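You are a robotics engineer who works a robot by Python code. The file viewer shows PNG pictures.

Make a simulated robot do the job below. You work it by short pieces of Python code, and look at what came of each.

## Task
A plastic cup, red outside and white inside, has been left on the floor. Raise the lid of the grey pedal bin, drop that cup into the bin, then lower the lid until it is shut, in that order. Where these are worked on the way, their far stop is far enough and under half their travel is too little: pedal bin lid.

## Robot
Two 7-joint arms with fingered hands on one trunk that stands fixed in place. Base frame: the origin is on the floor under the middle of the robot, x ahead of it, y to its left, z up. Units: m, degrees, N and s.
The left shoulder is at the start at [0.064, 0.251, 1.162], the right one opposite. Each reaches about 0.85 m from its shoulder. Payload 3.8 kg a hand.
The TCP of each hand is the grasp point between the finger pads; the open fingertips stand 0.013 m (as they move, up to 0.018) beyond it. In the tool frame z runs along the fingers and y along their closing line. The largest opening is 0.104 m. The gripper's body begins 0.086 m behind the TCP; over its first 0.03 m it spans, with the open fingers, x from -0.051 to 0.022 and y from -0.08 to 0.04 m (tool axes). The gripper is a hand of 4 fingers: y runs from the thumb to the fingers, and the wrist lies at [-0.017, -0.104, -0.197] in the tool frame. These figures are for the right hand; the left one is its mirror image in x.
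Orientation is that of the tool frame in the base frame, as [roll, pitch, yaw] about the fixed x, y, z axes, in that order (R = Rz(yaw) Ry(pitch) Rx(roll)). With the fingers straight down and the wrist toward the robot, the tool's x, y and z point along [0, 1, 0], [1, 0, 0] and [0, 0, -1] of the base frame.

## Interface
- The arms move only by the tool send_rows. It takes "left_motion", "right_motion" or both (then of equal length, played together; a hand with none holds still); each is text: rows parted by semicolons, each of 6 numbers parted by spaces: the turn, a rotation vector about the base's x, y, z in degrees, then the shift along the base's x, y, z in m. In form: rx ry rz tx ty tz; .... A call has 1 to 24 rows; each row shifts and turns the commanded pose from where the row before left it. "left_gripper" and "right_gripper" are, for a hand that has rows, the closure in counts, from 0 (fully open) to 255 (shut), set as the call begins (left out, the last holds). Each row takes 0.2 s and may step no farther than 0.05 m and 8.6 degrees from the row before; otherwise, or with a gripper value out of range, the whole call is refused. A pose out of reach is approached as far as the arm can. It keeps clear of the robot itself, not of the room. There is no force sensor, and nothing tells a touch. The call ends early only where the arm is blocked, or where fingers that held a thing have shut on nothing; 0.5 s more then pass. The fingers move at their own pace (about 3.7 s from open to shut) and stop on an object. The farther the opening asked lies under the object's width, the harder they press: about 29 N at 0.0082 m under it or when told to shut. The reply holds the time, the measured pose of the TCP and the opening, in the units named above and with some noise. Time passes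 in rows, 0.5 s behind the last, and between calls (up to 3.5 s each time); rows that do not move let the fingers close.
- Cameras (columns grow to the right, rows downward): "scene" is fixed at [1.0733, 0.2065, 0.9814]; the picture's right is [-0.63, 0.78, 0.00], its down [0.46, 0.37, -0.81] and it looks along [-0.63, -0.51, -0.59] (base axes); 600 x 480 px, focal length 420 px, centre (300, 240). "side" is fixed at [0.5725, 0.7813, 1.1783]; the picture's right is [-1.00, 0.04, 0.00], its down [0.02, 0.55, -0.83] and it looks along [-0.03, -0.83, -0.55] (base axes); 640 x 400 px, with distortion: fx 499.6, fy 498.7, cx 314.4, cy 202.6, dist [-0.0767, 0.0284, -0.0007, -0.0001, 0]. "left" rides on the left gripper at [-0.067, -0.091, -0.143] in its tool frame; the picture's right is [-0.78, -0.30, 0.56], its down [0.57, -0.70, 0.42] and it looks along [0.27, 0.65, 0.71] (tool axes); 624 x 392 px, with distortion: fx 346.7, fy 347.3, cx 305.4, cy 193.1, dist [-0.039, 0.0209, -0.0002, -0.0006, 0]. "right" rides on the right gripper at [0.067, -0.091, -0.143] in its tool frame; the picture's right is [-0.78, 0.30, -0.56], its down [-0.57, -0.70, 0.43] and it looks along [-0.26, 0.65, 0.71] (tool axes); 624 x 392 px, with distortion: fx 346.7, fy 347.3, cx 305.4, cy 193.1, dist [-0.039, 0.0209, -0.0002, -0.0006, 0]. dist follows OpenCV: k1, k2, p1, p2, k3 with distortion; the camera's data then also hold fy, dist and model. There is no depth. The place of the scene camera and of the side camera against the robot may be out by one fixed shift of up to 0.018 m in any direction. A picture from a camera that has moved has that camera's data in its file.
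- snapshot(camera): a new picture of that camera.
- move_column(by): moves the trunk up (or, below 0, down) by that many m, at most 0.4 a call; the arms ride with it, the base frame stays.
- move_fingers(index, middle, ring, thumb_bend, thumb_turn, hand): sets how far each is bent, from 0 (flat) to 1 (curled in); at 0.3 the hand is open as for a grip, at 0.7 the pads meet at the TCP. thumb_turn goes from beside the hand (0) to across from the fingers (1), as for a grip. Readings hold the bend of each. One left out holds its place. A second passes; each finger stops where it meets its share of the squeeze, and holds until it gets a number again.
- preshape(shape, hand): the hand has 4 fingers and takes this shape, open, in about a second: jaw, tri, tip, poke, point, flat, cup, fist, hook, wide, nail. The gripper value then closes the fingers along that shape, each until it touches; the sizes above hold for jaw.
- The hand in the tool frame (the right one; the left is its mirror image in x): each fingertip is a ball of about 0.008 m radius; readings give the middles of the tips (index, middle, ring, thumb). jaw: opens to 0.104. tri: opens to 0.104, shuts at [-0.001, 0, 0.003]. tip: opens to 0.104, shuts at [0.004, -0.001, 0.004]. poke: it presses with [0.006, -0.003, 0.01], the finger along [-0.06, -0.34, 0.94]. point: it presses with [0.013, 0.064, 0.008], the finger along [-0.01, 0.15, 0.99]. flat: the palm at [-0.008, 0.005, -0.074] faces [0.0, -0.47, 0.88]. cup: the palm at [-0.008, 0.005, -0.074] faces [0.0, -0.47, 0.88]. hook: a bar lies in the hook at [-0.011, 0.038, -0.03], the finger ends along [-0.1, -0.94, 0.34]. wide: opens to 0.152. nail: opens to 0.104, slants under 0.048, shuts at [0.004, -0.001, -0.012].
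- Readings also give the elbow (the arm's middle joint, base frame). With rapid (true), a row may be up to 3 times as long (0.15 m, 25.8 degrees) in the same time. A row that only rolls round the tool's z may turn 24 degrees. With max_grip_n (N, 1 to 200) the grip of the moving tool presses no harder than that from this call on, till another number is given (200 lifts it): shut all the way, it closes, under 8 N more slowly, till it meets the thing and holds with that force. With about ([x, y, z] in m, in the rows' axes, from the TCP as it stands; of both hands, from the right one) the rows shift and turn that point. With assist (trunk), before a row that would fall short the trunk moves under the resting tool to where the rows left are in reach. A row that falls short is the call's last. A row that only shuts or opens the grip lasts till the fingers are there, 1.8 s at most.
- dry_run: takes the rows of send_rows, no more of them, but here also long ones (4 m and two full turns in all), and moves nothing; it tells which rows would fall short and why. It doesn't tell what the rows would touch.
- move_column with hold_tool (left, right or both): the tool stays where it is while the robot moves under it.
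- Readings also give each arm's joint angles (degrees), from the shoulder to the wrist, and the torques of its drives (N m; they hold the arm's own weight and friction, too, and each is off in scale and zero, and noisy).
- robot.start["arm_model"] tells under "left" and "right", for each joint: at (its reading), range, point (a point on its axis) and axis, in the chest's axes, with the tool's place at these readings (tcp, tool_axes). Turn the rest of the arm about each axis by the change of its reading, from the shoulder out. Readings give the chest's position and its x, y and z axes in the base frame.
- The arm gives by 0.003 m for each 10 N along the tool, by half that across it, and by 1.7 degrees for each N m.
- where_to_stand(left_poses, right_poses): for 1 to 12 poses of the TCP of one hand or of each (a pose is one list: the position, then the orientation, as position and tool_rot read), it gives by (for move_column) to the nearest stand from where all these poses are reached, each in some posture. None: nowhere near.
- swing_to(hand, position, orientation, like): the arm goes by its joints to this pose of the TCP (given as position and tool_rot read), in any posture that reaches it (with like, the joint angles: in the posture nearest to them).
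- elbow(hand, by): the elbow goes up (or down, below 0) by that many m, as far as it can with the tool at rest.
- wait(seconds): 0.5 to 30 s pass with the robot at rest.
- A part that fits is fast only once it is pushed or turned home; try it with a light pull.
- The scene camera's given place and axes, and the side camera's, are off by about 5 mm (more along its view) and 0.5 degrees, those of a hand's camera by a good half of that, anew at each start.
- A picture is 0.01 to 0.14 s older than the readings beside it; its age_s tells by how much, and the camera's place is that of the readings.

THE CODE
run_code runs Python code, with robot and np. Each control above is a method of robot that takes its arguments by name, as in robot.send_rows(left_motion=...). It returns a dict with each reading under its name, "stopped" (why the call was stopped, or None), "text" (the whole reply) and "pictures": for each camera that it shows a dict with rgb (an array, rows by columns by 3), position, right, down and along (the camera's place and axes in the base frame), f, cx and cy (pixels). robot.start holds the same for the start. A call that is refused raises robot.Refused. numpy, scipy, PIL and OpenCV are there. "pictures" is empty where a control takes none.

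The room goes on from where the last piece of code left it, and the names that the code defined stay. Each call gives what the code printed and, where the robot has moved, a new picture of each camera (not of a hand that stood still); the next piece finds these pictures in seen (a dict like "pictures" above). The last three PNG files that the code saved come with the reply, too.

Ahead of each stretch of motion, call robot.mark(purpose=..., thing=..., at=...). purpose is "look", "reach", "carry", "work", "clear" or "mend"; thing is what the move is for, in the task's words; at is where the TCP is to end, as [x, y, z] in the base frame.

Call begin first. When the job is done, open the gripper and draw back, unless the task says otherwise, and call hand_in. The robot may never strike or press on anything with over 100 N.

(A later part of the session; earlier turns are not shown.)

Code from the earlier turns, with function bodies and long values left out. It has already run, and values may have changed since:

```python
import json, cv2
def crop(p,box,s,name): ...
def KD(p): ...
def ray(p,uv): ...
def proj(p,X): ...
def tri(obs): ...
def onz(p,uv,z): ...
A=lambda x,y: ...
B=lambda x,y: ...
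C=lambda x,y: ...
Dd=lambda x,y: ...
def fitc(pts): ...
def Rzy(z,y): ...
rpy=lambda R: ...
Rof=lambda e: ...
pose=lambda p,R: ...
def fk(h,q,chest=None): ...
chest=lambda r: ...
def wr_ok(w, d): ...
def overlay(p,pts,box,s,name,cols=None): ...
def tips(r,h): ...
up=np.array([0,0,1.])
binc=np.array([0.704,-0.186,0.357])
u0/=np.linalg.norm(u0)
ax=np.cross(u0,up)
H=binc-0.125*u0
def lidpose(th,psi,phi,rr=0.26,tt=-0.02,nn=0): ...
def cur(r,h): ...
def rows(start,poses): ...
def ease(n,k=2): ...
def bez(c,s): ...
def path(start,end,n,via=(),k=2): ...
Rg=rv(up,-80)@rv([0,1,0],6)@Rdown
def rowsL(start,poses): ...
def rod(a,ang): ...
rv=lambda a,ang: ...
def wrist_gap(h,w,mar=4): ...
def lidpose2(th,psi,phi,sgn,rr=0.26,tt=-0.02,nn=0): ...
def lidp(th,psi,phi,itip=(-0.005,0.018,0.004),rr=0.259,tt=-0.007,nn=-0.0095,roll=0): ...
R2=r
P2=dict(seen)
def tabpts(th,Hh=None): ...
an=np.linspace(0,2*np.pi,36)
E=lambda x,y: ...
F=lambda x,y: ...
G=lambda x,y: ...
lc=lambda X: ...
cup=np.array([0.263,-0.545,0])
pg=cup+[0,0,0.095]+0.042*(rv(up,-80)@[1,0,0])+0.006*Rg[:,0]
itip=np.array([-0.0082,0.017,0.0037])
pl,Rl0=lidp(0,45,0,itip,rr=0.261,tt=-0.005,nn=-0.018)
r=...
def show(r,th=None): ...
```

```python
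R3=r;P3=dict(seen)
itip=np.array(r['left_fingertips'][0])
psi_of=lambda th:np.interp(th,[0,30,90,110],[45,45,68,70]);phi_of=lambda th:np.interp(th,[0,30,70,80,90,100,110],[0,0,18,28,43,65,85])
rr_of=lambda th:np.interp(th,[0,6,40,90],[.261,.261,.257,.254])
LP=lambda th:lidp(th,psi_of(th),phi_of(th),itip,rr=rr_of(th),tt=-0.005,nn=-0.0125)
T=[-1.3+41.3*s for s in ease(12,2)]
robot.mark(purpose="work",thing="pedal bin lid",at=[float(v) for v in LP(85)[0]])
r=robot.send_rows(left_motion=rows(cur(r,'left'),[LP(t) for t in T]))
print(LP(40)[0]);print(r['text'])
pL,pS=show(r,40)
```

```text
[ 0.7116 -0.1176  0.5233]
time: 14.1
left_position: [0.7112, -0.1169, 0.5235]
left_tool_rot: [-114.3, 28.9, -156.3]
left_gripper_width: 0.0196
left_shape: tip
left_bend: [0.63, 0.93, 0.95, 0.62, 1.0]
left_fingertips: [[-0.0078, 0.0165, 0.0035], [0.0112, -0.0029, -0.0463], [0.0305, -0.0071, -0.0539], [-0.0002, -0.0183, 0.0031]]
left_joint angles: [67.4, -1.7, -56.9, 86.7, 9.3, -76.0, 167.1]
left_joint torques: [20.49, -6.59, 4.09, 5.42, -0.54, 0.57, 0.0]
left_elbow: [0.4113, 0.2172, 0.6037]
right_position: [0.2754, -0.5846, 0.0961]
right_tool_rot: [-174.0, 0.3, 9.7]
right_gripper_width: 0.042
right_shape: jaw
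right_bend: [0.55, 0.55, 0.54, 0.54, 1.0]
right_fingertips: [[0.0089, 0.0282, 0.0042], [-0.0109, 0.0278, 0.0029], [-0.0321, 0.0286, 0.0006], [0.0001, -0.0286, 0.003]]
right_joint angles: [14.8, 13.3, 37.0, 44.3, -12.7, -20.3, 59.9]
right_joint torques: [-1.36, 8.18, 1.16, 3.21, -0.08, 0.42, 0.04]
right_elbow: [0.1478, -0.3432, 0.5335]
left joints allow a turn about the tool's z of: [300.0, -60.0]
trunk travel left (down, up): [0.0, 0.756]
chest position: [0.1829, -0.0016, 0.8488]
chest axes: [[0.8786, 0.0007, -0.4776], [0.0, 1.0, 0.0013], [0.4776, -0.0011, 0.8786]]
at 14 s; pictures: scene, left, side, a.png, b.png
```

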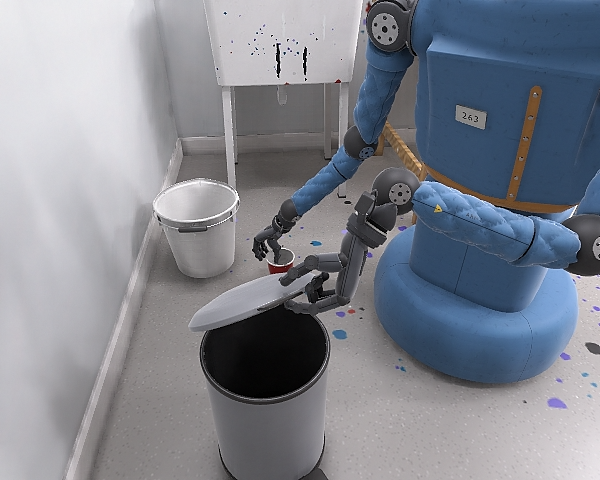

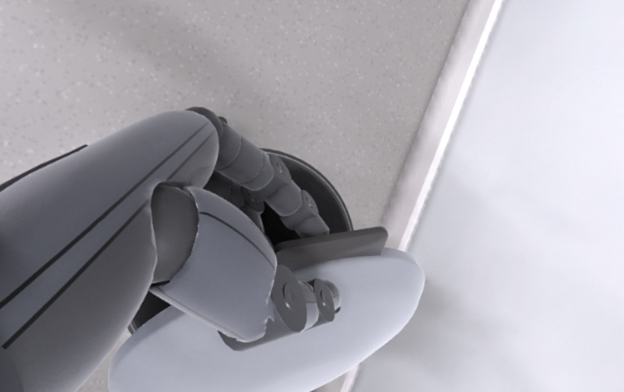

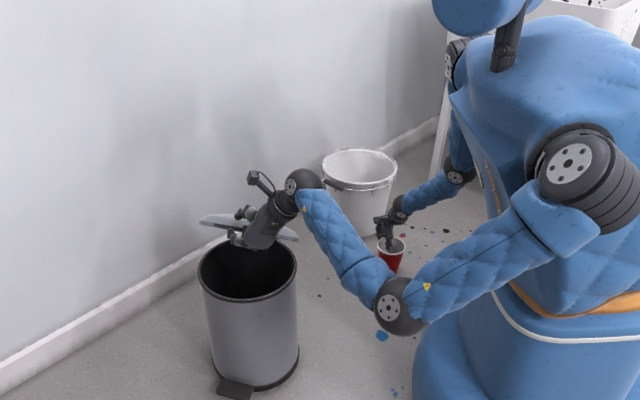

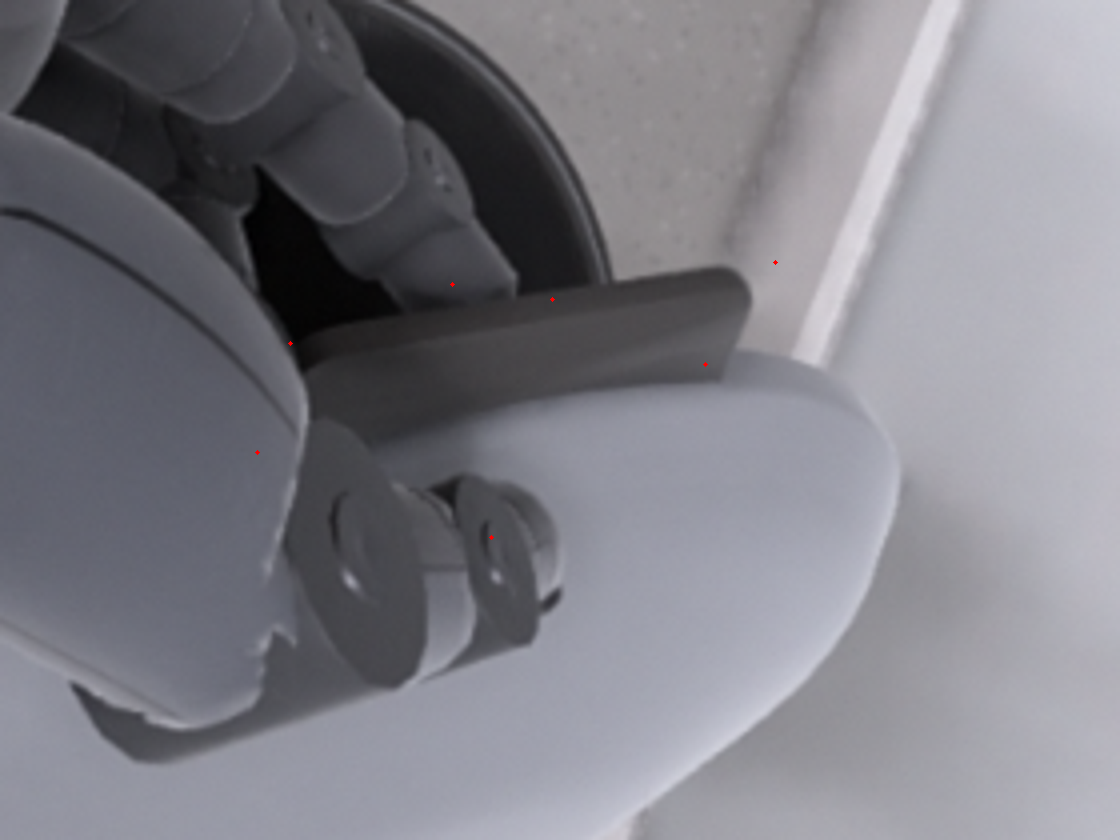

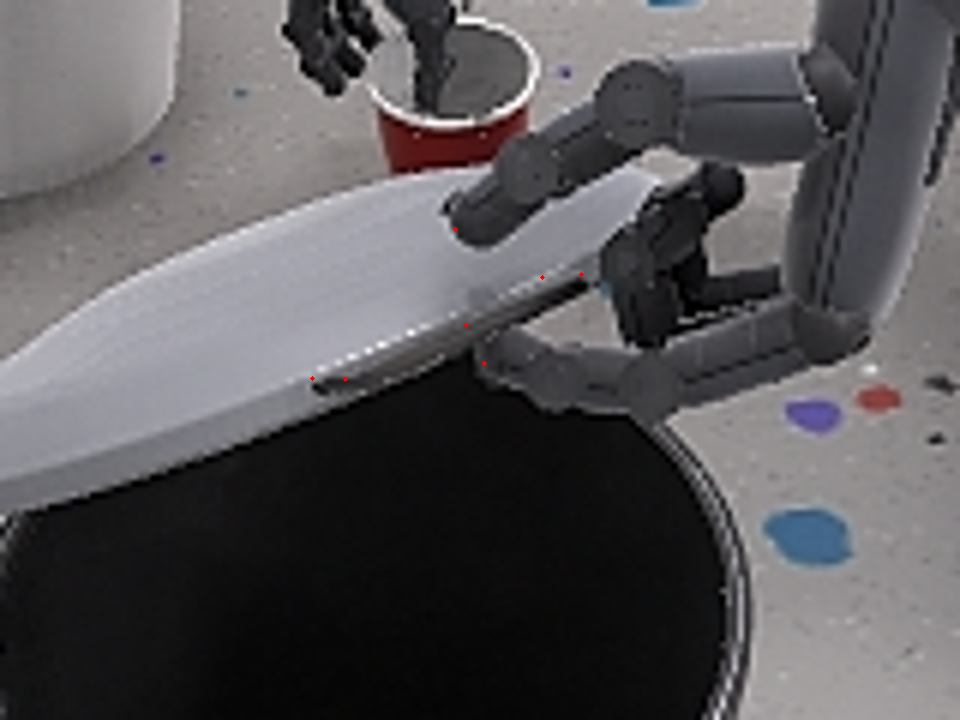

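```python
R4=r;P4=dict(seen)
def onlid(p,uv,th,Hh):
    Rl=rv(ax,th);n=Rl@up;o,d=ray(p,uv);X0=Hh+Rl@(binc-Hh);X=o+d*((X0-o)@n)/(d@n);return lc(Hh+Rl.T@(X-Hh))
L4=lambda x,y:(200+x/4,160+y/4)
print([onlid(P3['left'],L4(*u),0,H) for u in[(552,343),(797,310),(787,365)]])
H2=H+0.002*u0-0.007*up
for Hh in (H,H2): print([onlid(pL,L4(*u),40,Hh) for u in[(552,322),(760,290),(737,345)]], lc(Hh+rv(ax,40).T@(tips(r,'left')[0]-Hh)))
def LP(th,rad=0.1345,tt=-0.005,nn=-0.0125,psi=None,phi=None,roll=0):
    R=lidpose2(th,psi_of(th) if psi is None else psi,phi_of(th) if phi is None else phi,-1)[1]@rv([0,0,1],roll)
    return H2+rv(ax,th)@(binc+rad*u0+tt*ax+nn*up-H2)-R@itip,R
print(LP(40)[0])
T=list(range(45,111,5))
print(robot.dry_run(left_motion=rowsL(cur(r,'left'),[LP(t) for t in T]))['text'])
crop(P4['scene'],(180,260,350,420),6,'a.png');crop(P4['side'],(185,195,315,315),8,'b.png')
```

```text
[array([ 0.1462, -0.0003,  0.357 ]), array([0.1443, 0.0362, 0.357 ]), array([0.1307, 0.04  , 0.357 ])]
[array([0.1397, 0.0018, 0.357 ]), array([0.1385, 0.0357, 0.357 ]), array([0.1239, 0.0388, 0.357 ])] [ 0.1326 -0.0056  0.3443]
[array([0.1452, 0.0014, 0.357 ]), array([0.144 , 0.0352, 0.357 ]), array([0.1296, 0.0383, 0.357 ])] [ 0.1376 -0.0056  0.3439]
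[ 0.7109 -0.1196  0.5219]
every row is in reach
left fingertips at the last pose, as now bent (base frame): [[0.637, -0.381, 0.593], [0.624, -0.326, 0.601], [0.617, -0.311, 0.588], [0.601, -0.374, 0.597]]
at 14 s; pictures: scene, side, a.png, b.png
```

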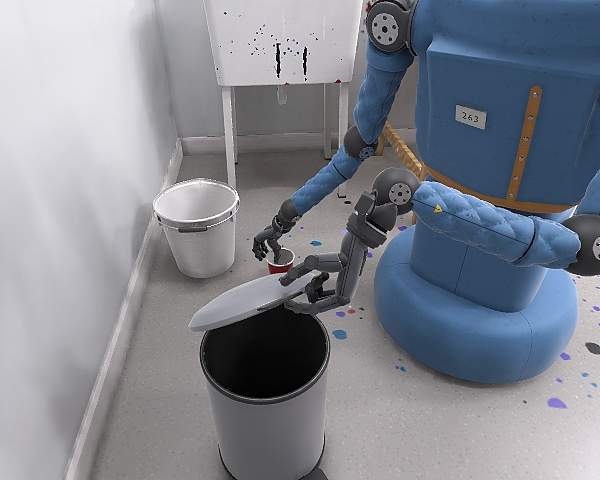

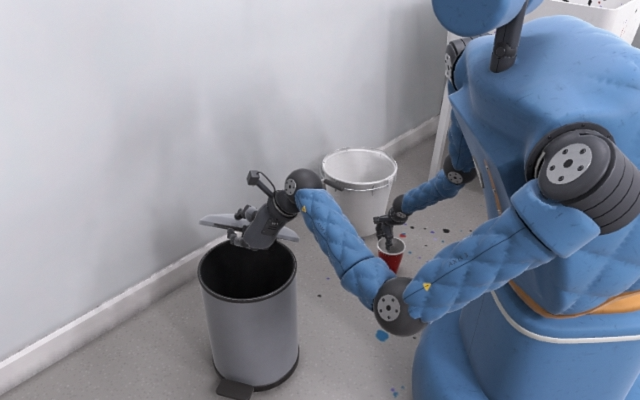

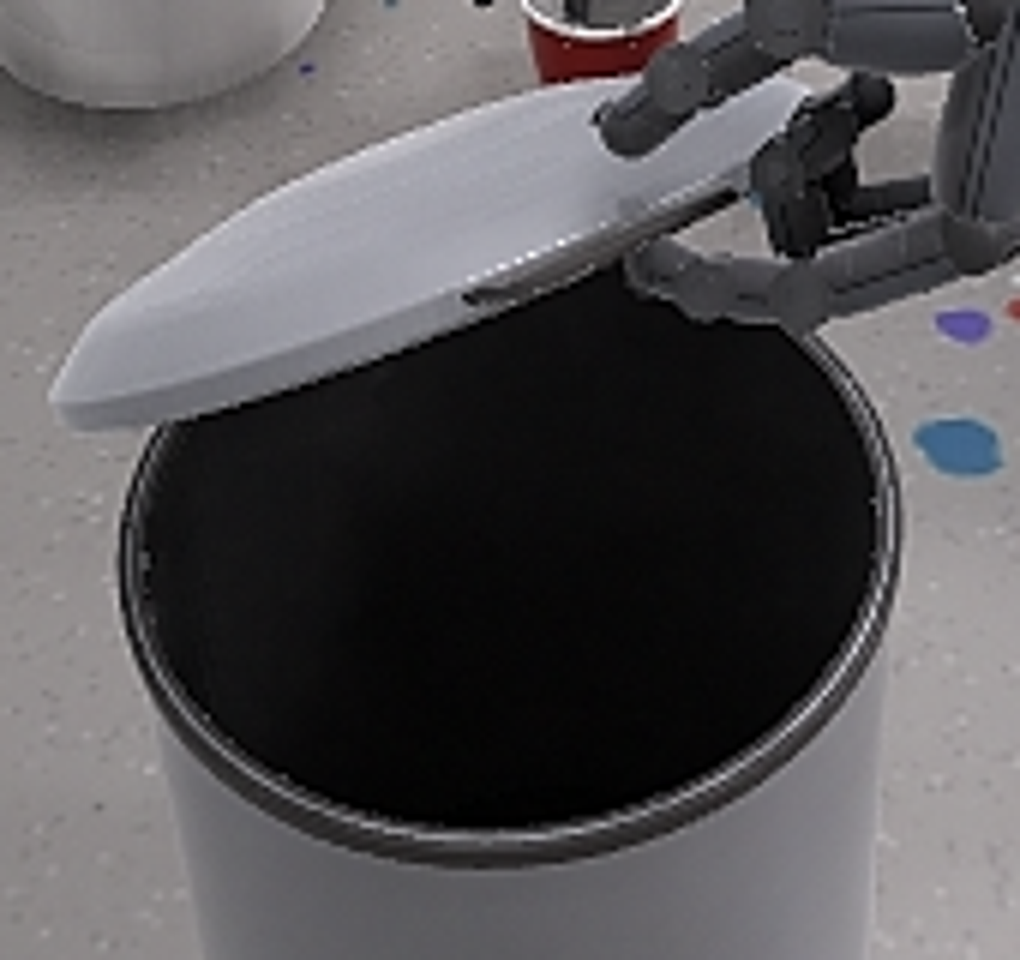

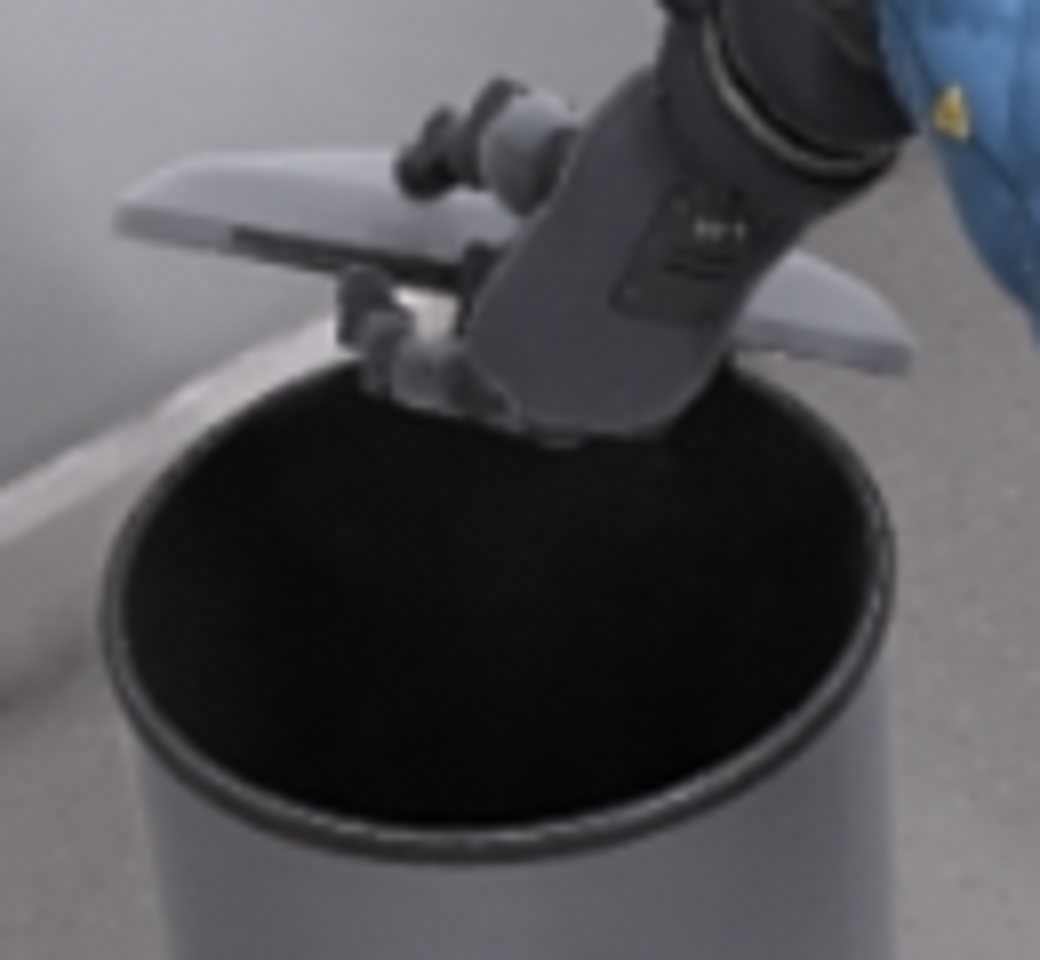

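```python
def shift(a,b,box):
    g=lambda p:cv2.GaussianBlur(cv2.cvtColor(p['rgb'],cv2.COLOR_RGB2GRAY).astype(np.float32),(0,0),0.8)
    x0,y0,x1,y1=box;W=np.array([[1,0,x0],[0,1,y0]],np.float32)
    try:
        c,W=cv2.findTransformECC(g(a)[y0:y1,x0:x1],g(b),W,cv2.MOTION_TRANSLATION,(3,100,1e-5),None,1);return np.round([W[0,2]-x0,W[1,2]-y0,c],2)
    except Exception as e: return None
def binmoved():
    s=robot.snapshot(camera='scene')['pictures']['scene'];d=robot.snapshot(camera='side')['pictures']['side']
    print('bin shift px: scene rim',shift(P4['scene'],s,(195,365,335,412)),'side rim',shift(P4['side'],d,(194,280,300,312)),'side foot',shift(P4['side'],d,(208,360,300,398)))
def brief(r,h):
    print(r['stopped'],*[(k,r[h+'_'+k]) for k in('position','tool_rot','gripper_width','bend','fingertips','joint angles','joint torques','elbow')],sep='\n')
T=[40+33*s for s in ease(10,2)]
r=robot.send_rows(left_motion=rows(cur(r,'left'),[LP(t) for t in T]))
print(LP(73)[0]);brief(r,'left');binmoved()
_tp=tabpts
tabpts=lambda th,Hh=None:_tp(th,H2)
pL,pS=show(r,73)
```

```text
[ 0.6707 -0.2349  0.5964]
None
('position', [0.669, -0.236, 0.5961])
('tool_rot', [-126.9, 57.3, -170.0])
('gripper_width', 0.0196)
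('bend', [0.63, 0.93, 0.95, 0.62, 1.0])
('fingertips', [[-0.0078, 0.0165, 0.0035], [0.0112, -0.0029, -0.0463], [0.0305, -0.0071, -0.0539], [-0.0002, -0.0183, 0.0031]])
('joint angles', [76.9, -19.0, -76.2, 75.1, -12.5, -83.8, 171.6])
('joint torques', [18.2, -9.2, 5.1, 4.44, -1.29, 0.36, -0.05])
('elbow', [0.4227, 0.121, 0.6483])
bin shift px: scene rim [-0.06  0.01  0.99] side rim [ 0.08 -0.1   0.99] side foot [0.06 0.08 1.  ]
at 16 s; pictures: scene, left, side, a.png, b.png
```

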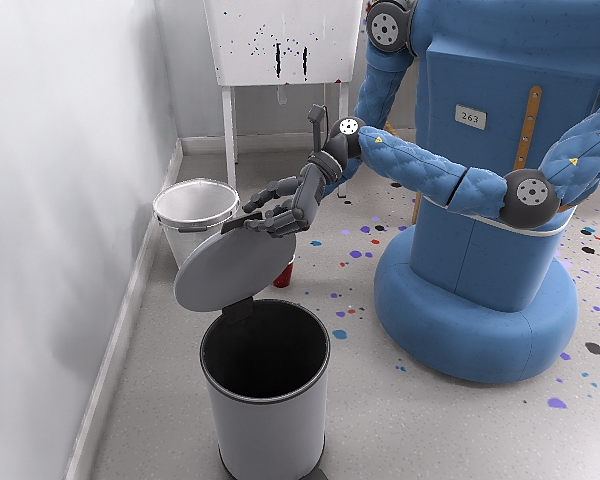

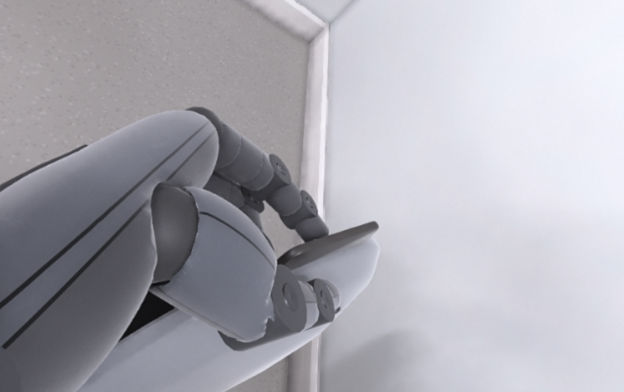

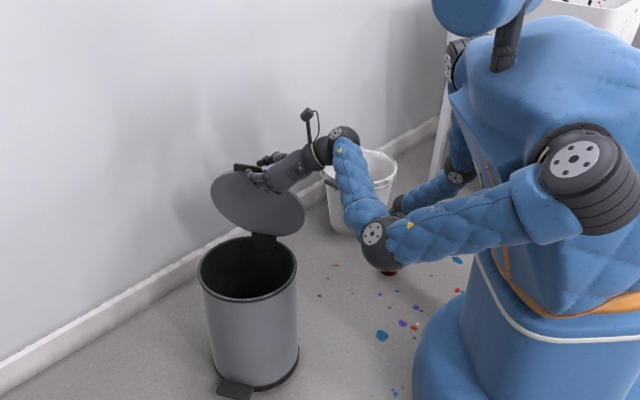

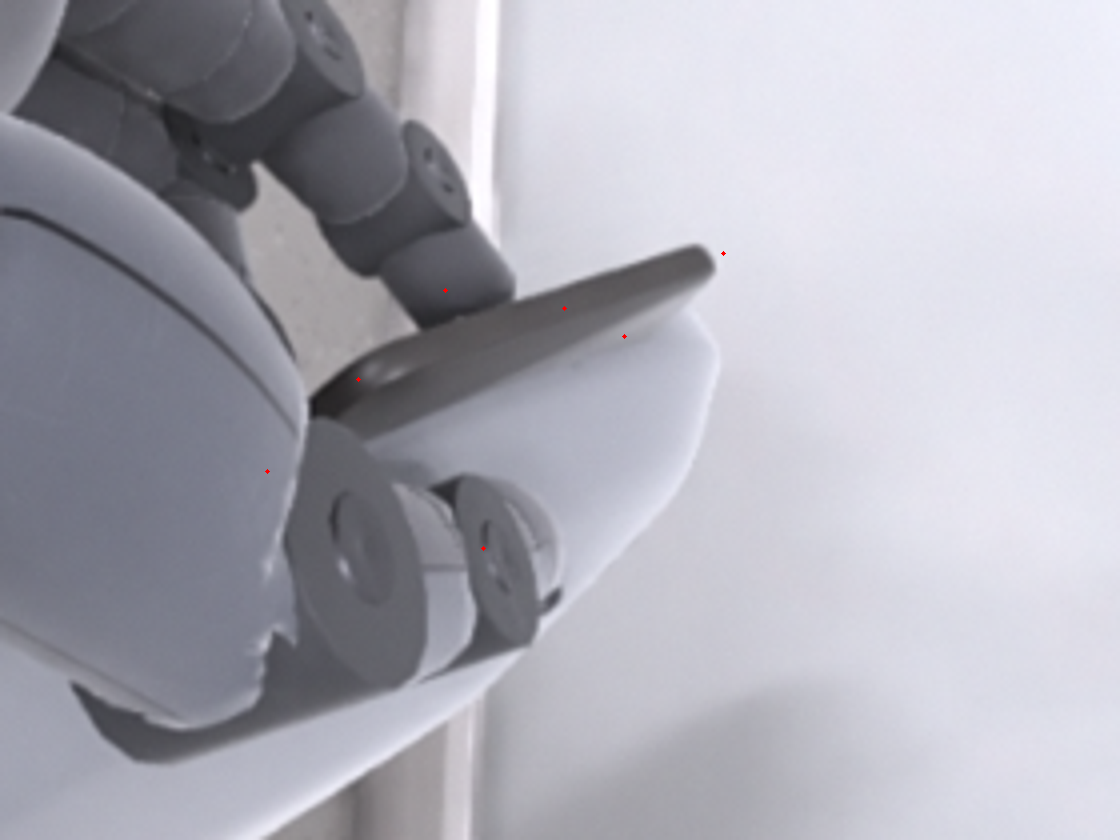

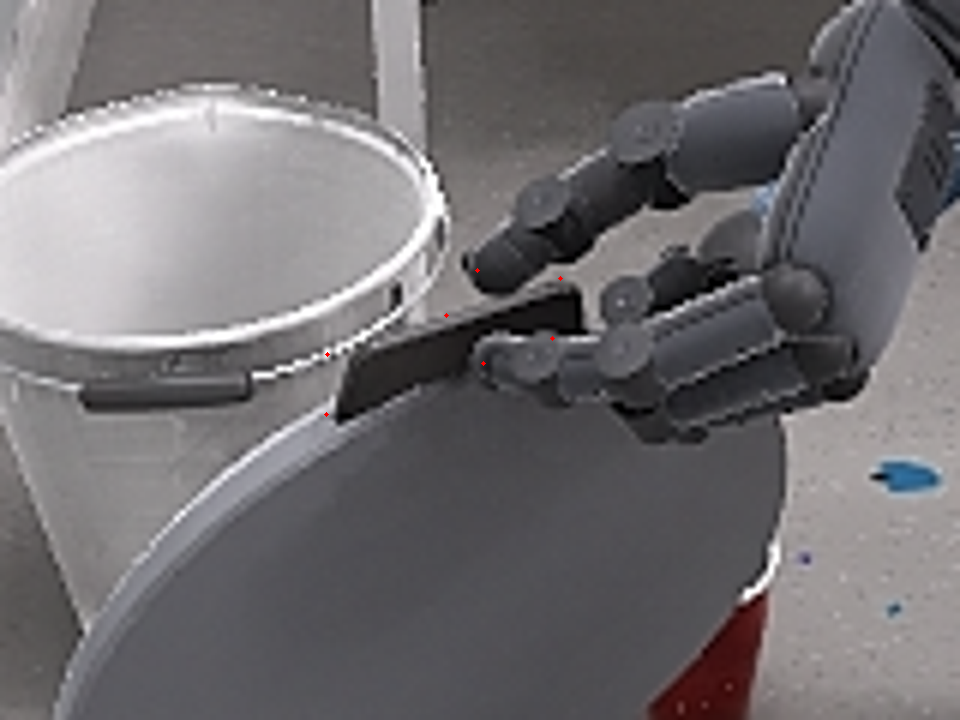

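```python
def step_to(t0,t1,n=3):
    global r
    r=robot.send_rows(left_motion=rows(cur(r,'left'),[LP(t) for t in np.linspace(t0,t1,n+1)[1:]]))
    s=r['pictures'].get('scene') or robot.snapshot(camera='scene')['pictures']['scene']
    sh=shift(P4['scene'],s,(195,365,335,412));n_=rv(ax,t1)@up
    lag=(LP(t1)[0]+LP(t1)[1]@itip-tips(r,'left')[0])@n_
    print(t1,r['stopped'],'bin',sh,'lag',round(lag,4),r['left_fingertips'][0],r['left_joint torques'],r['left_joint angles'])
    return r['stopped'] or sh is None or np.hypot(*sh[:2])>0.4 or lag>0.003
th=73
for t in (78,83,88):
    hit=step_to(th,t,2);th=t
    if hit:break
pL,pS=show(r,th)
```

```text
78 None bin [-0.05 -0.02  0.99] lag 0.0018 [-0.0078, 0.0165, 0.0035] [18.11, -9.69, 5.11, 4.5, -1.59, 0.43, -0.05] [78.3, -19.6, -79.2, 74.0, -13.4, -80.8, 171.2]
83 None bin [-0.06 -0.02  0.99] lag -0.0007 [-0.0078, 0.0165, 0.0035] [18.43, -9.18, 5.49, 4.22, -1.46, 0.34, -0.03] [78.8, -20.2, -80.9, 73.2, -14.4, -76.6, 169.3]
88 None bin [-0.05 -0.02  0.99] lag -0.0003 [-0.0078, 0.0165, 0.0035] [17.5, -8.73, 5.7, 3.95, -1.62, 0.34, -0.04] [80.5, -19.4, -83.7, 72.9, -13.4, -70.4, 167.9]
at 19 s; pictures: scene, left, side, a.png, b.png
```

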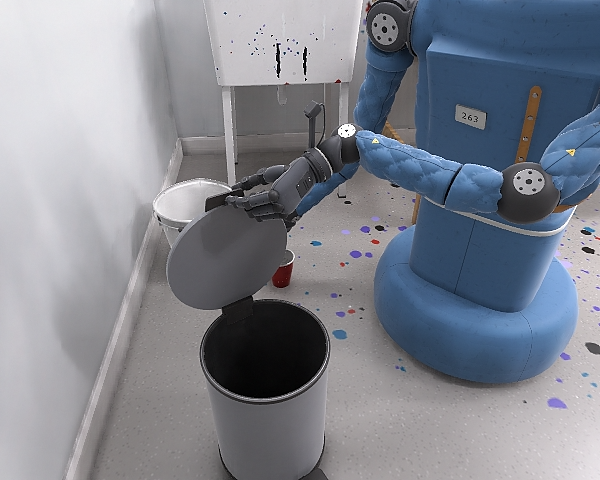

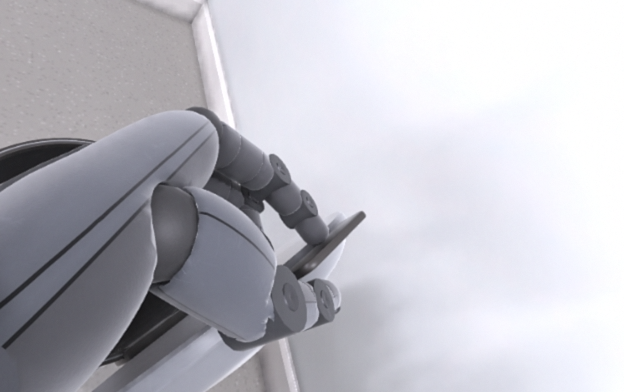

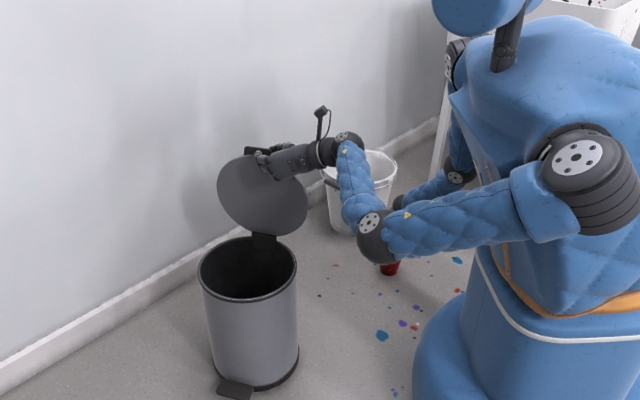

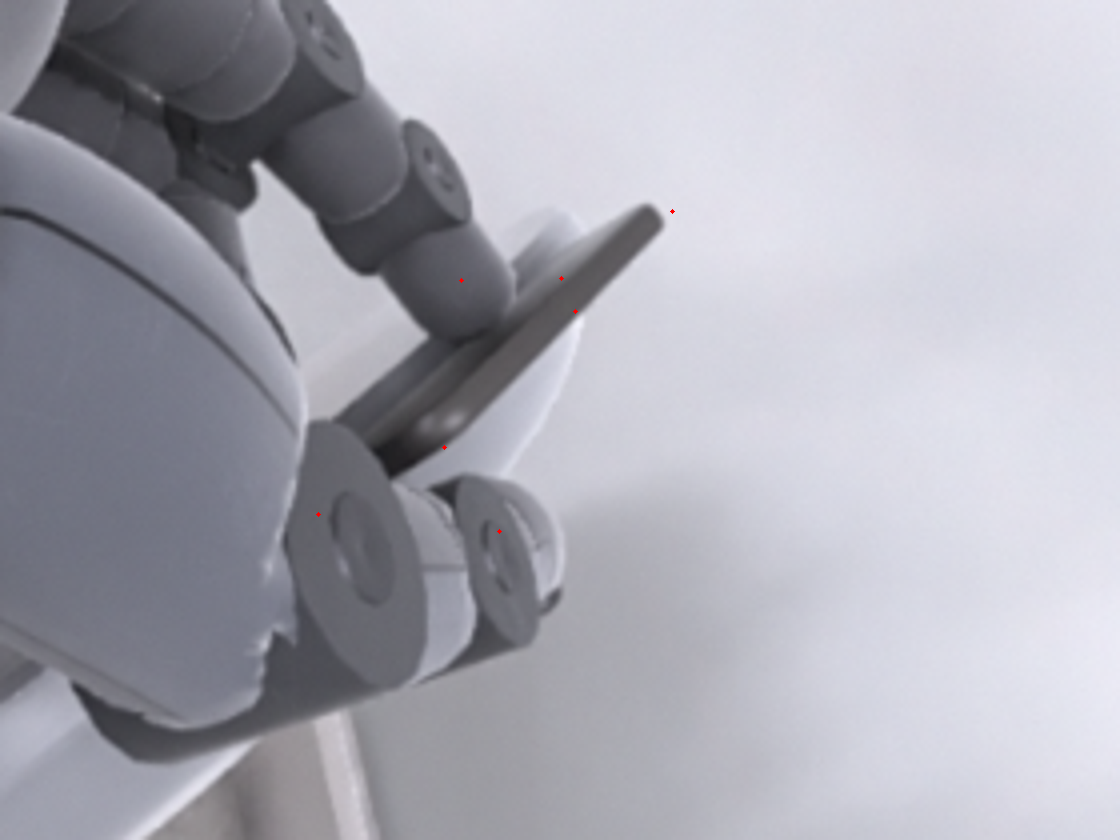

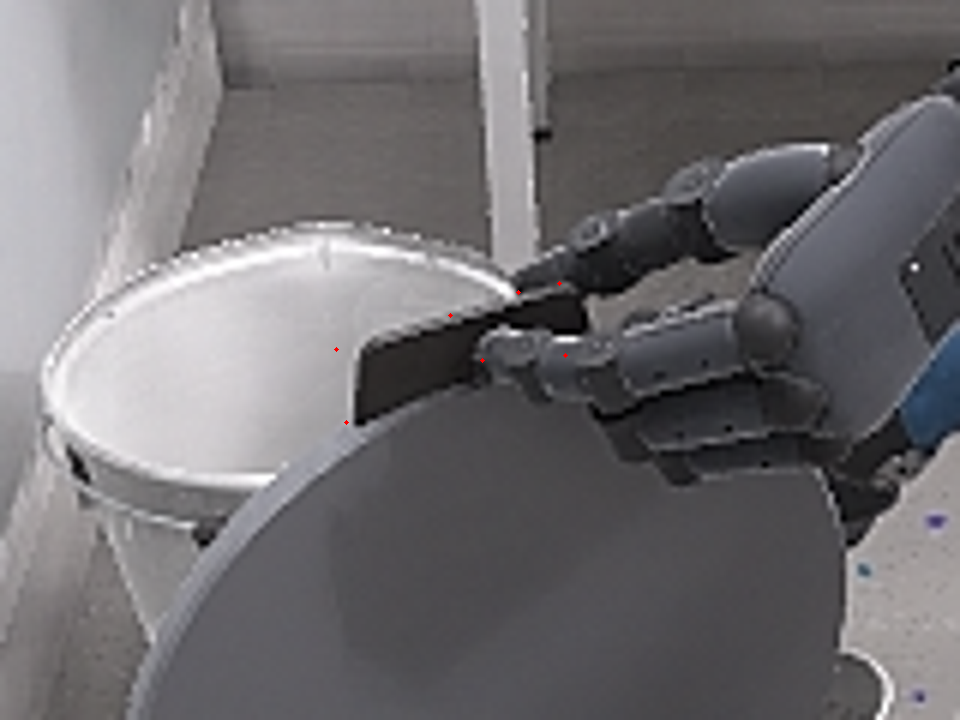

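```python
R5=r;P5=dict(seen)
for t in (93,96,100,105,110):
  for psi,roll in ((70,0),(85,0),(70,20),(70,-20),(85,-20),(85,20)):
    f=None
    for ph in range(35,91,5):
        d=robot.dry_run(left_motion=rowsL(cur(r,'left'),[LP(t,psi=psi,phi=ph,roll=roll)]))
        if 'every row' in d['text']:f=ph;break
    print(t,psi,roll,f,end=' | ')
  print()
```

```text
93 70 0 45 | 93 85 0 45 | 93 70 20 40 | 93 70 -20 45 | 93 85 -20 45 | 93 85 20 45 | 
96 70 0 50 | 96 85 0 45 | 96 70 20 45 | 96 70 -20 50 | 96 85 -20 50 | 96 85 20 45 | 
100 70 0 55 | 100 85 0 50 | 100 70 20 50 | 100 70 -20 60 | 100 85 -20 55 | 100 85 20 50 | 
105 70 0 65 | 105 85 0 60 | 105 70 20 60 | 105 70 -20 70 | 105 85 -20 65 | 105 85 20 60 | 
110 70 0 75 | 110 85 0 70 | 110 70 20 70 | 110 70 -20 None | 110 85 -20 75 | 110 85 20 65 |
at 19 s; pictures: scene, side
```

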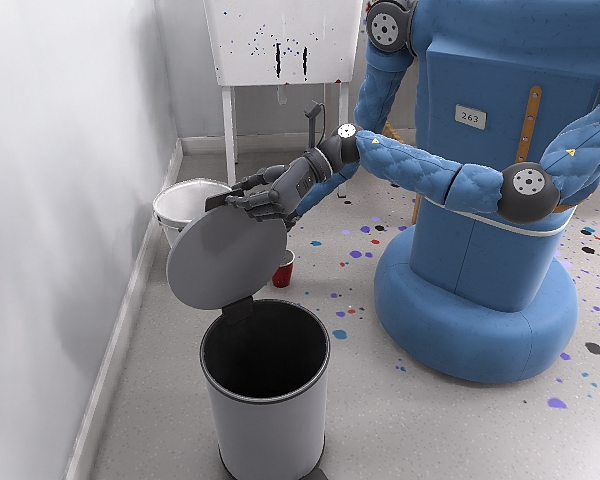

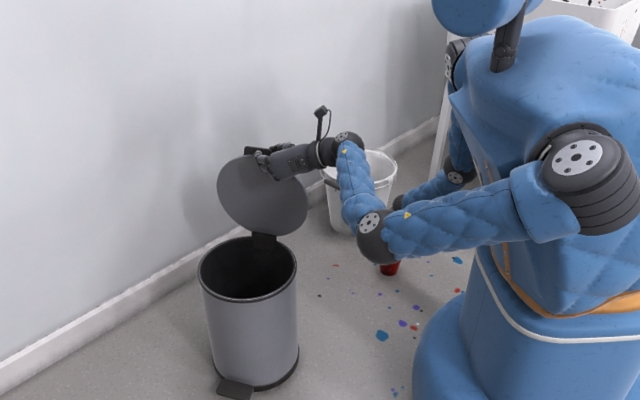

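```python
p_,R_=cur(R2,'left')
for a_,b_ in (((392,685),(636,320)),((207,662),(790,345))):
    X,e=tri([(P2['left'],E(*a_)),(P2['scene'],F(*b_))]);print(R_.T@(X-p_),e)
p_,R_=cur(R4,'left')
A4=lambda x,y:(180+x/6-3.3,260+y/6+0.7)
for a_,b_ in (((505,550),(672,70)),((360,548),(778,2))):
    X,e=tri([(P4['left'],L4(*a_)),(P4['scene'],A4(*b_))]);print(R_.T@(X-p_),e)
# thumb joints at other openings, from the hand cameras (disc faces lie at a fixed tool x)
def tool_on_x(rr,h,p,uv,x):
    p_,R_=cur(rr,h);o,d=ray(p,uv);o=R_.T@(o-p_);d=R_.T@d;return o+d*(x-o[0])/d[0]
print('y=-.0286',tool_on_x(R2,'right',P2['right'],G(622,572),.009),tool_on_x(R2,'right',P2['right'],G(782,530),.012))
print('y=-.0229',tool_on_x(R2,'left',P2['left'],E(392,685),-.009),tool_on_x(R2,'left',P2['left'],E(207,662),-.012))
print('y=-.0183',tool_on_x(R4,'left',P4['left'],L4(505,550),-.009),tool_on_x(R4,'left',P4['left'],L4(360,548),-.012))
```

```text
[-0.0098 -0.0327 -0.0173] [array([-1.3,  2.2]), array([-0.1,  0.7])]
[-0.014  -0.0403 -0.0519] [array([-1.4,  2.2]), array([-0.1,  0.5])]
[-0.0111 -0.032  -0.018 ] [array([1.6, 2.4]), array([0.5, 0.6])]
[-0.0141 -0.0417 -0.0511] [array([3.1, 4.6]), array([0.8, 0.8])]
y=-.0286 [ 0.009  -0.0355 -0.0115] [ 0.012  -0.0395 -0.0459]
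y=-.0229 [-0.009  -0.0305 -0.0135] [-0.012  -0.0374 -0.0472]
y=-.0183 [-0.009  -0.0288 -0.014 ] [-0.012  -0.0382 -0.0485]
at 19 s; pictures: none, as the robot has not moved
```

```python
def handmodel(w):
    s=(w-0.0196)/(0.042-0.0196)
    li=lambda a,b:np.array(a)*(1-s)+np.array(b)*s
    return li([-.0078,.0165,.0035],[-.0105,.028,.0035]),li([0,-.0183,.003],[0,-.0296,.003]),li([0,-.030,-.016],[0,-.038,-.0135]),li([0,-.040,-.05],[0,-.0415,-.047])
def liddist(X):
    q=np.abs(X-[0.128,0.0015,-0.0025])-[0.018,0.036,0.002];dt=np.linalg.norm(np.maximum(q,0),axis=1)+np.minimum(q.max(1),0)
    rho=np.hypot(X[:,0],X[:,1]);dl=np.max([rho-.125,-.009-X[:,2],(rho-.125)*.6+X[:,2]*.8,((rho-.125)-(X[:,2]+.009))*.707],0)
    return np.minimum(dt,dl)
Bm=np.stack([u0,ax,up])
def cage(w,psi,phi,roll,tt,rad=.1345):
    it,t0,t1,t2=handmodel(w);R=Bm@lidpose2(0,psi,phi,-1)[1]@rv([0,0,1],roll);o=np.array([rad,tt,-.0125])-R@it
    s=np.linspace(0,1,8)[:,None];f=lambda X:X@R.T+o
    c=min((liddist(f(t0*(1-s)+t1*s))-.0085).min(),(liddist(f(t1*(1-s)+t2*s))-.010).min())
    return c,f(t0)
def LQ(th,w,psi,phi,roll,tt,rad=.1345,nn=-.0125):
    R=lidpose2(th,psi,phi,-1)[1]@rv([0,0,1],roll)
    return H2+rv(ax,th)@(binc+rad*u0+tt*ax+nn*up-H2)-R@handmodel(w)[0],R
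print(cage(.0196,psi_of(88),40,0,-.005))
for t in (95,100,105,110):
  for w in (.0196,.03,.042):
    best=None
    for psi,roll in ((68,0),(68,15),(80,0),(80,12)):
      for tt in (-.015,-.005,.005,.015,.025):
        for ph in range(42,76,3):
            c,tb=cage(w,psi,ph,roll,tt)
            if c<0.001 or tb[1]<-.036: break
            if 'every row' in robot.dry_run(left_motion=rowsL(cur(r,'left'),[LQ(t,w,psi,ph,roll,tt)]))['text']:
                sc_=min(c*2,tb[1]+.036,.148-tb[0])
                if best is None or sc_>best[0]:best=(round(sc_,4),psi,ph,roll,tt,round(c,4),tb)
                break
    print(t,w,best)
```

```text
(np.float64(0.004838880439042317), array([ 0.1361, -0.029 ,  0.0138]))
95 0.0196 (np.float64(0.0051), 80, 45, 0, -0.005, np.float64(0.0026), array([ 0.1312, -0.0309,  0.0118]))
95 0.03 (np.float64(0.0075), 80, 45, 0, 0.005, np.float64(0.0089), array([ 0.1312, -0.0285,  0.0192]))
95 0.042 (np.float64(0.0079), 68, 48, 15, 0.025, np.float64(0.004), array([ 0.1261, -0.0212,  0.0225]))
100 0.0196 None
100 0.03 (np.float64(0.0033), 68, 54, 0, 0.005, np.float64(0.0036), array([ 0.14  , -0.0327,  0.0138]))
100 0.042 (np.float64(0.003), 80, 54, 0, 0.015, np.float64(0.0097), array([ 0.1323, -0.033 ,  0.021 ]))
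105 0.0196 None
105 0.03 None
105 0.042 None
110 0.0196 None
110 0.03 None
110 0.042 None
at 19 s; pictures: scene, side
```

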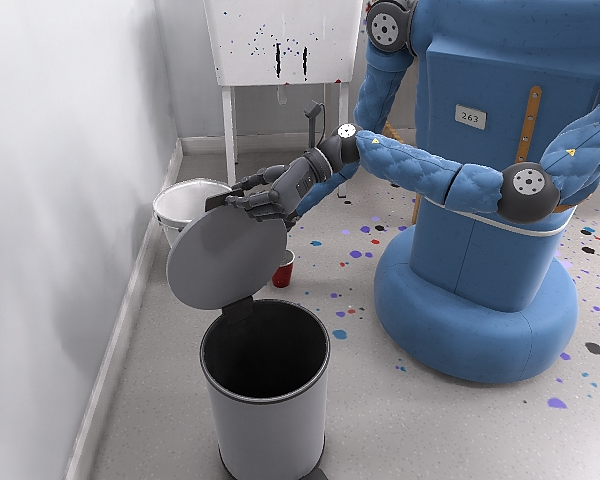

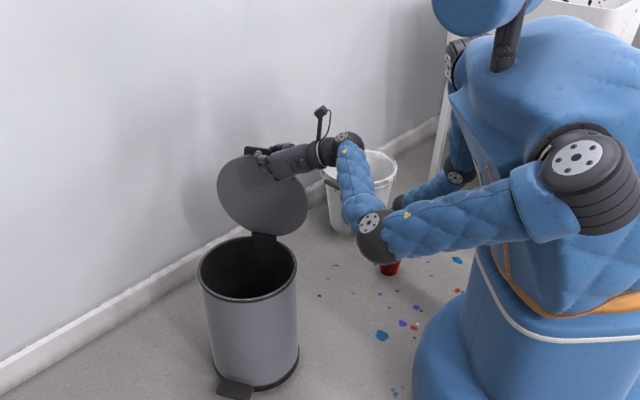

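```python
def step2(t1,goal,n=2,grip=None,w=.03):
    global r
    kw={} if grip is None else {'left_gripper':grip}
    r=robot.send_rows(left_motion=rows(cur(r,'left'),path(cur(r,'left'),goal,n,k=0)),**kw)
    s=r['pictures'].get('scene') or robot.snapshot(camera='scene')['pictures']['scene']
    sh=shift(P4['scene'],s,(195,365,335,412));n_=rv(ax,t1)@up
    lag=(goal[0]+goal[1]@handmodel(w)[0]-tips(r,'left')[0])@n_
    print(t1,r['stopped'],'bin',sh,'lag',round(lag,4),r['left_gripper_width'],r['left_fingertips'][0],r['left_fingertips'][3],r['left_joint torques'],r['left_joint angles'])
    return r['stopped'] or sh is None or np.hypot(*sh[:2])>0.4 or lag>0.004
th=93
hit=step2(93,LQ(93,.03,70,45,0,.005),3,grip=181)
if not hit:
    th=98;hit=step2(98,LQ(98,.03,74,51,0,.007),2)
pL,pS=show(r,th)
```

```text
93 None bin [-0.05 -0.01  0.99] lag 0.0004 0.0288 [-0.0091, 0.0222, 0.0043] [0.0002, -0.0229, 0.0031] [18.9, -9.47, 6.02, 3.77, -1.36, 0.33, -0.07] [81.3, -22.2, -85.4, 67.5, -15.4, -65.2, 166.4]
98 None bin [ 0.   -5.3   0.99] lag 0.0053 0.0304 [-0.0089, 0.025, 0.0045] [0.0002, -0.0229, 0.0031] [16.51, -12.76, 4.59, 3.9, -0.92, 0.98, -0.16] [82.1, -23.0, -87.5, 63.9, -17.0, -58.3, 164.8]
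at 21 s; pictures: scene, left, side, a.png, b.png
```

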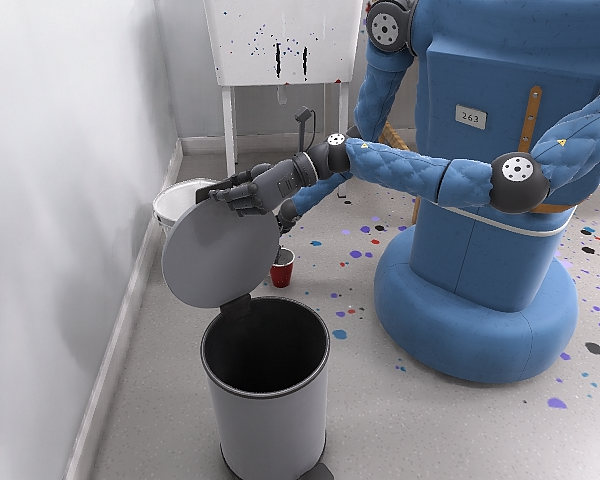

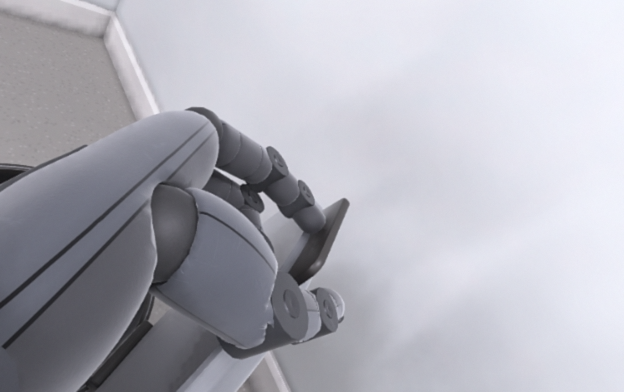

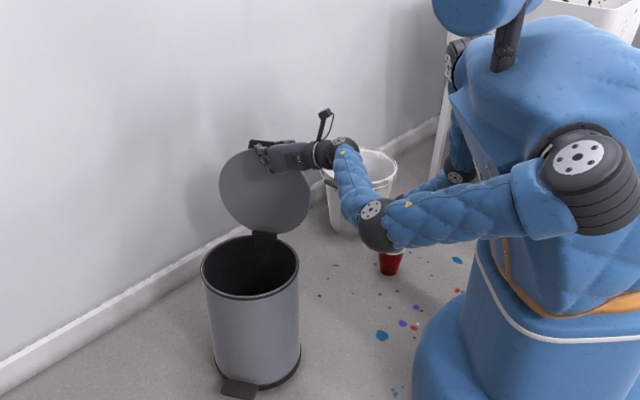

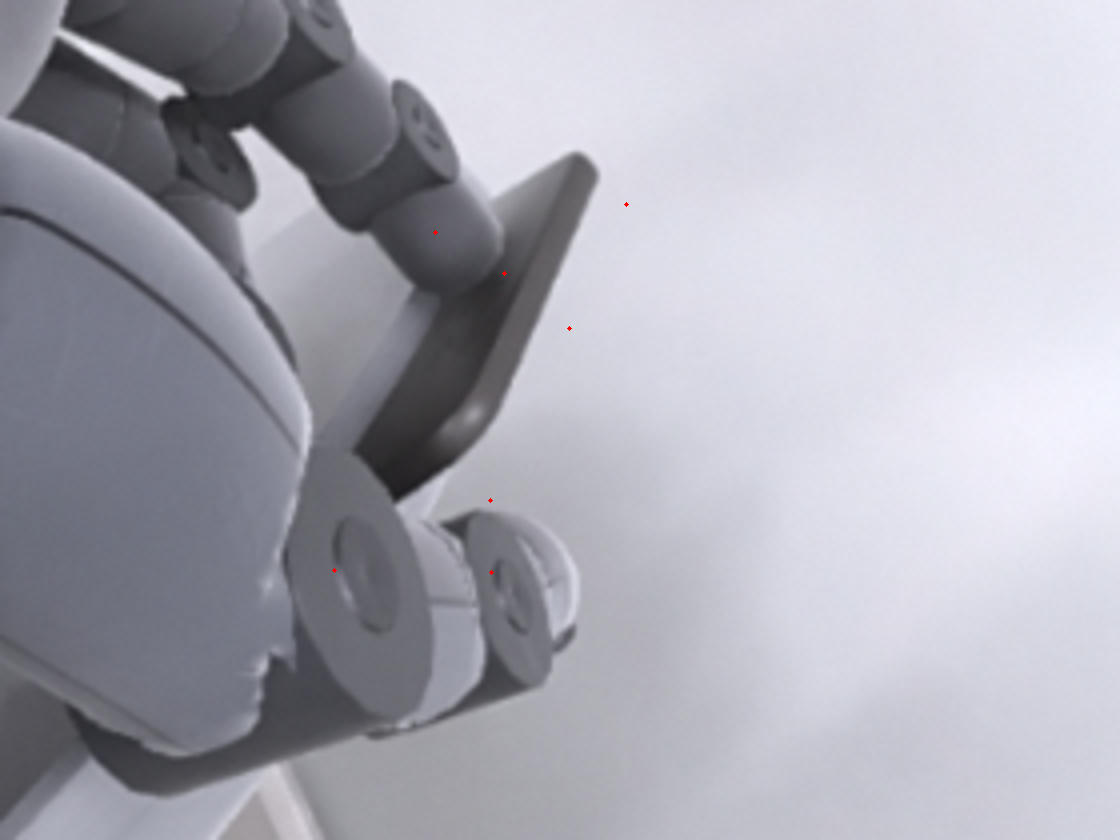

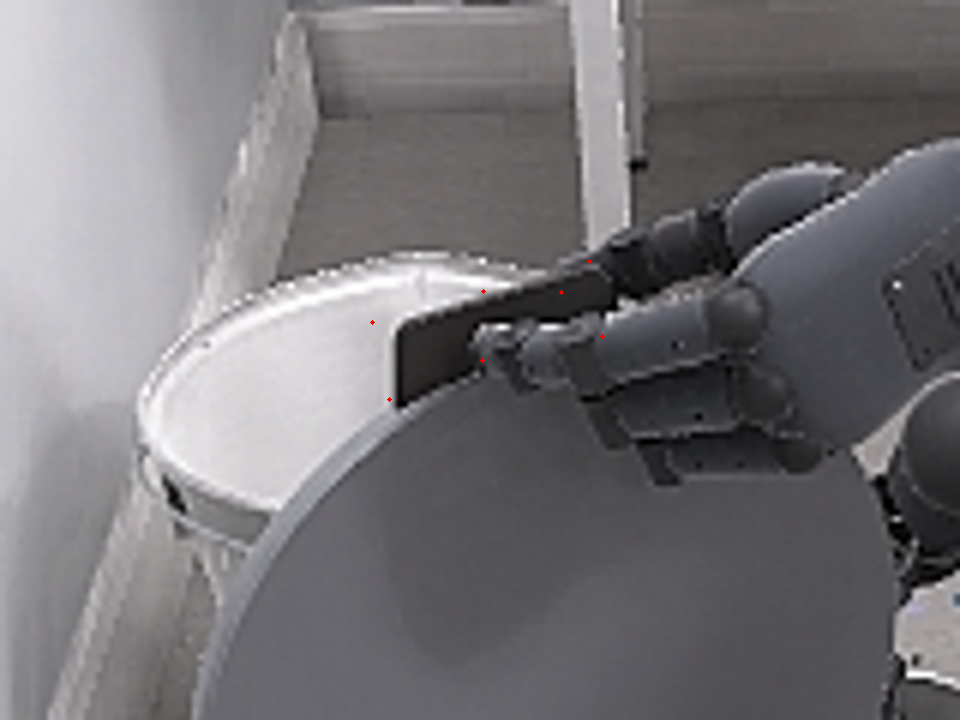

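```python
g=LQ(93,.03,70,45,0,.005)
robot.mark(purpose="work",thing="pedal bin lid",at=[float(v) for v in g[0]])
step2(93,g,3);binmoved();pL,pS=show(r,94)
robot.mark(purpose="reach",thing="plastic cup",at=[float(v) for v in pg])
r=robot.send_rows(right_motion="0 0 0 0 0 0",right_gripper=255,max_grip_n=8)
brief(r,'right')
```

```text
93 None bin [ 1.97 -2.41  0.99] lag -0.0075 0.0279 [-0.007, 0.0188, 0.0041] [0.0002, -0.0246, 0.0028] [17.95, -10.36, 5.54, 3.87, -1.43, 0.3, -0.04] [80.5, -23.0, -84.4, 66.5, -15.7, -64.1, 165.2]
bin shift px: scene rim [ 1.96 -2.42  0.99] side rim [ 2.4  -0.3   0.98] side foot [ 2.49 -0.17  0.99]
None
('position', [0.2753, -0.5847, 0.0961])
('tool_rot', [-174.0, 0.3, 9.7])
('gripper_width', 0.0)
('bend', [0.7, 0.7, 0.71, 0.7, 1.0])
('fingertips', [[0.0078, 0.0059, 0.0041], [-0.011, 0.0073, 0.0045], [-0.03, 0.0017, 0.0015], [0.0, -0.0081, 0.002]])
('joint angles', [14.7, 13.2, 37.0, 44.6, -12.7, -20.5, 59.9])
('joint torques', [-0.4, 7.66, 1.27, 3.04, -0.24, 0.58, 0.08])
('elbow', [0.1459, -0.3408, 0.5319])
at 25 s; pictures: scene, right, left, side, a.png, b.png
```

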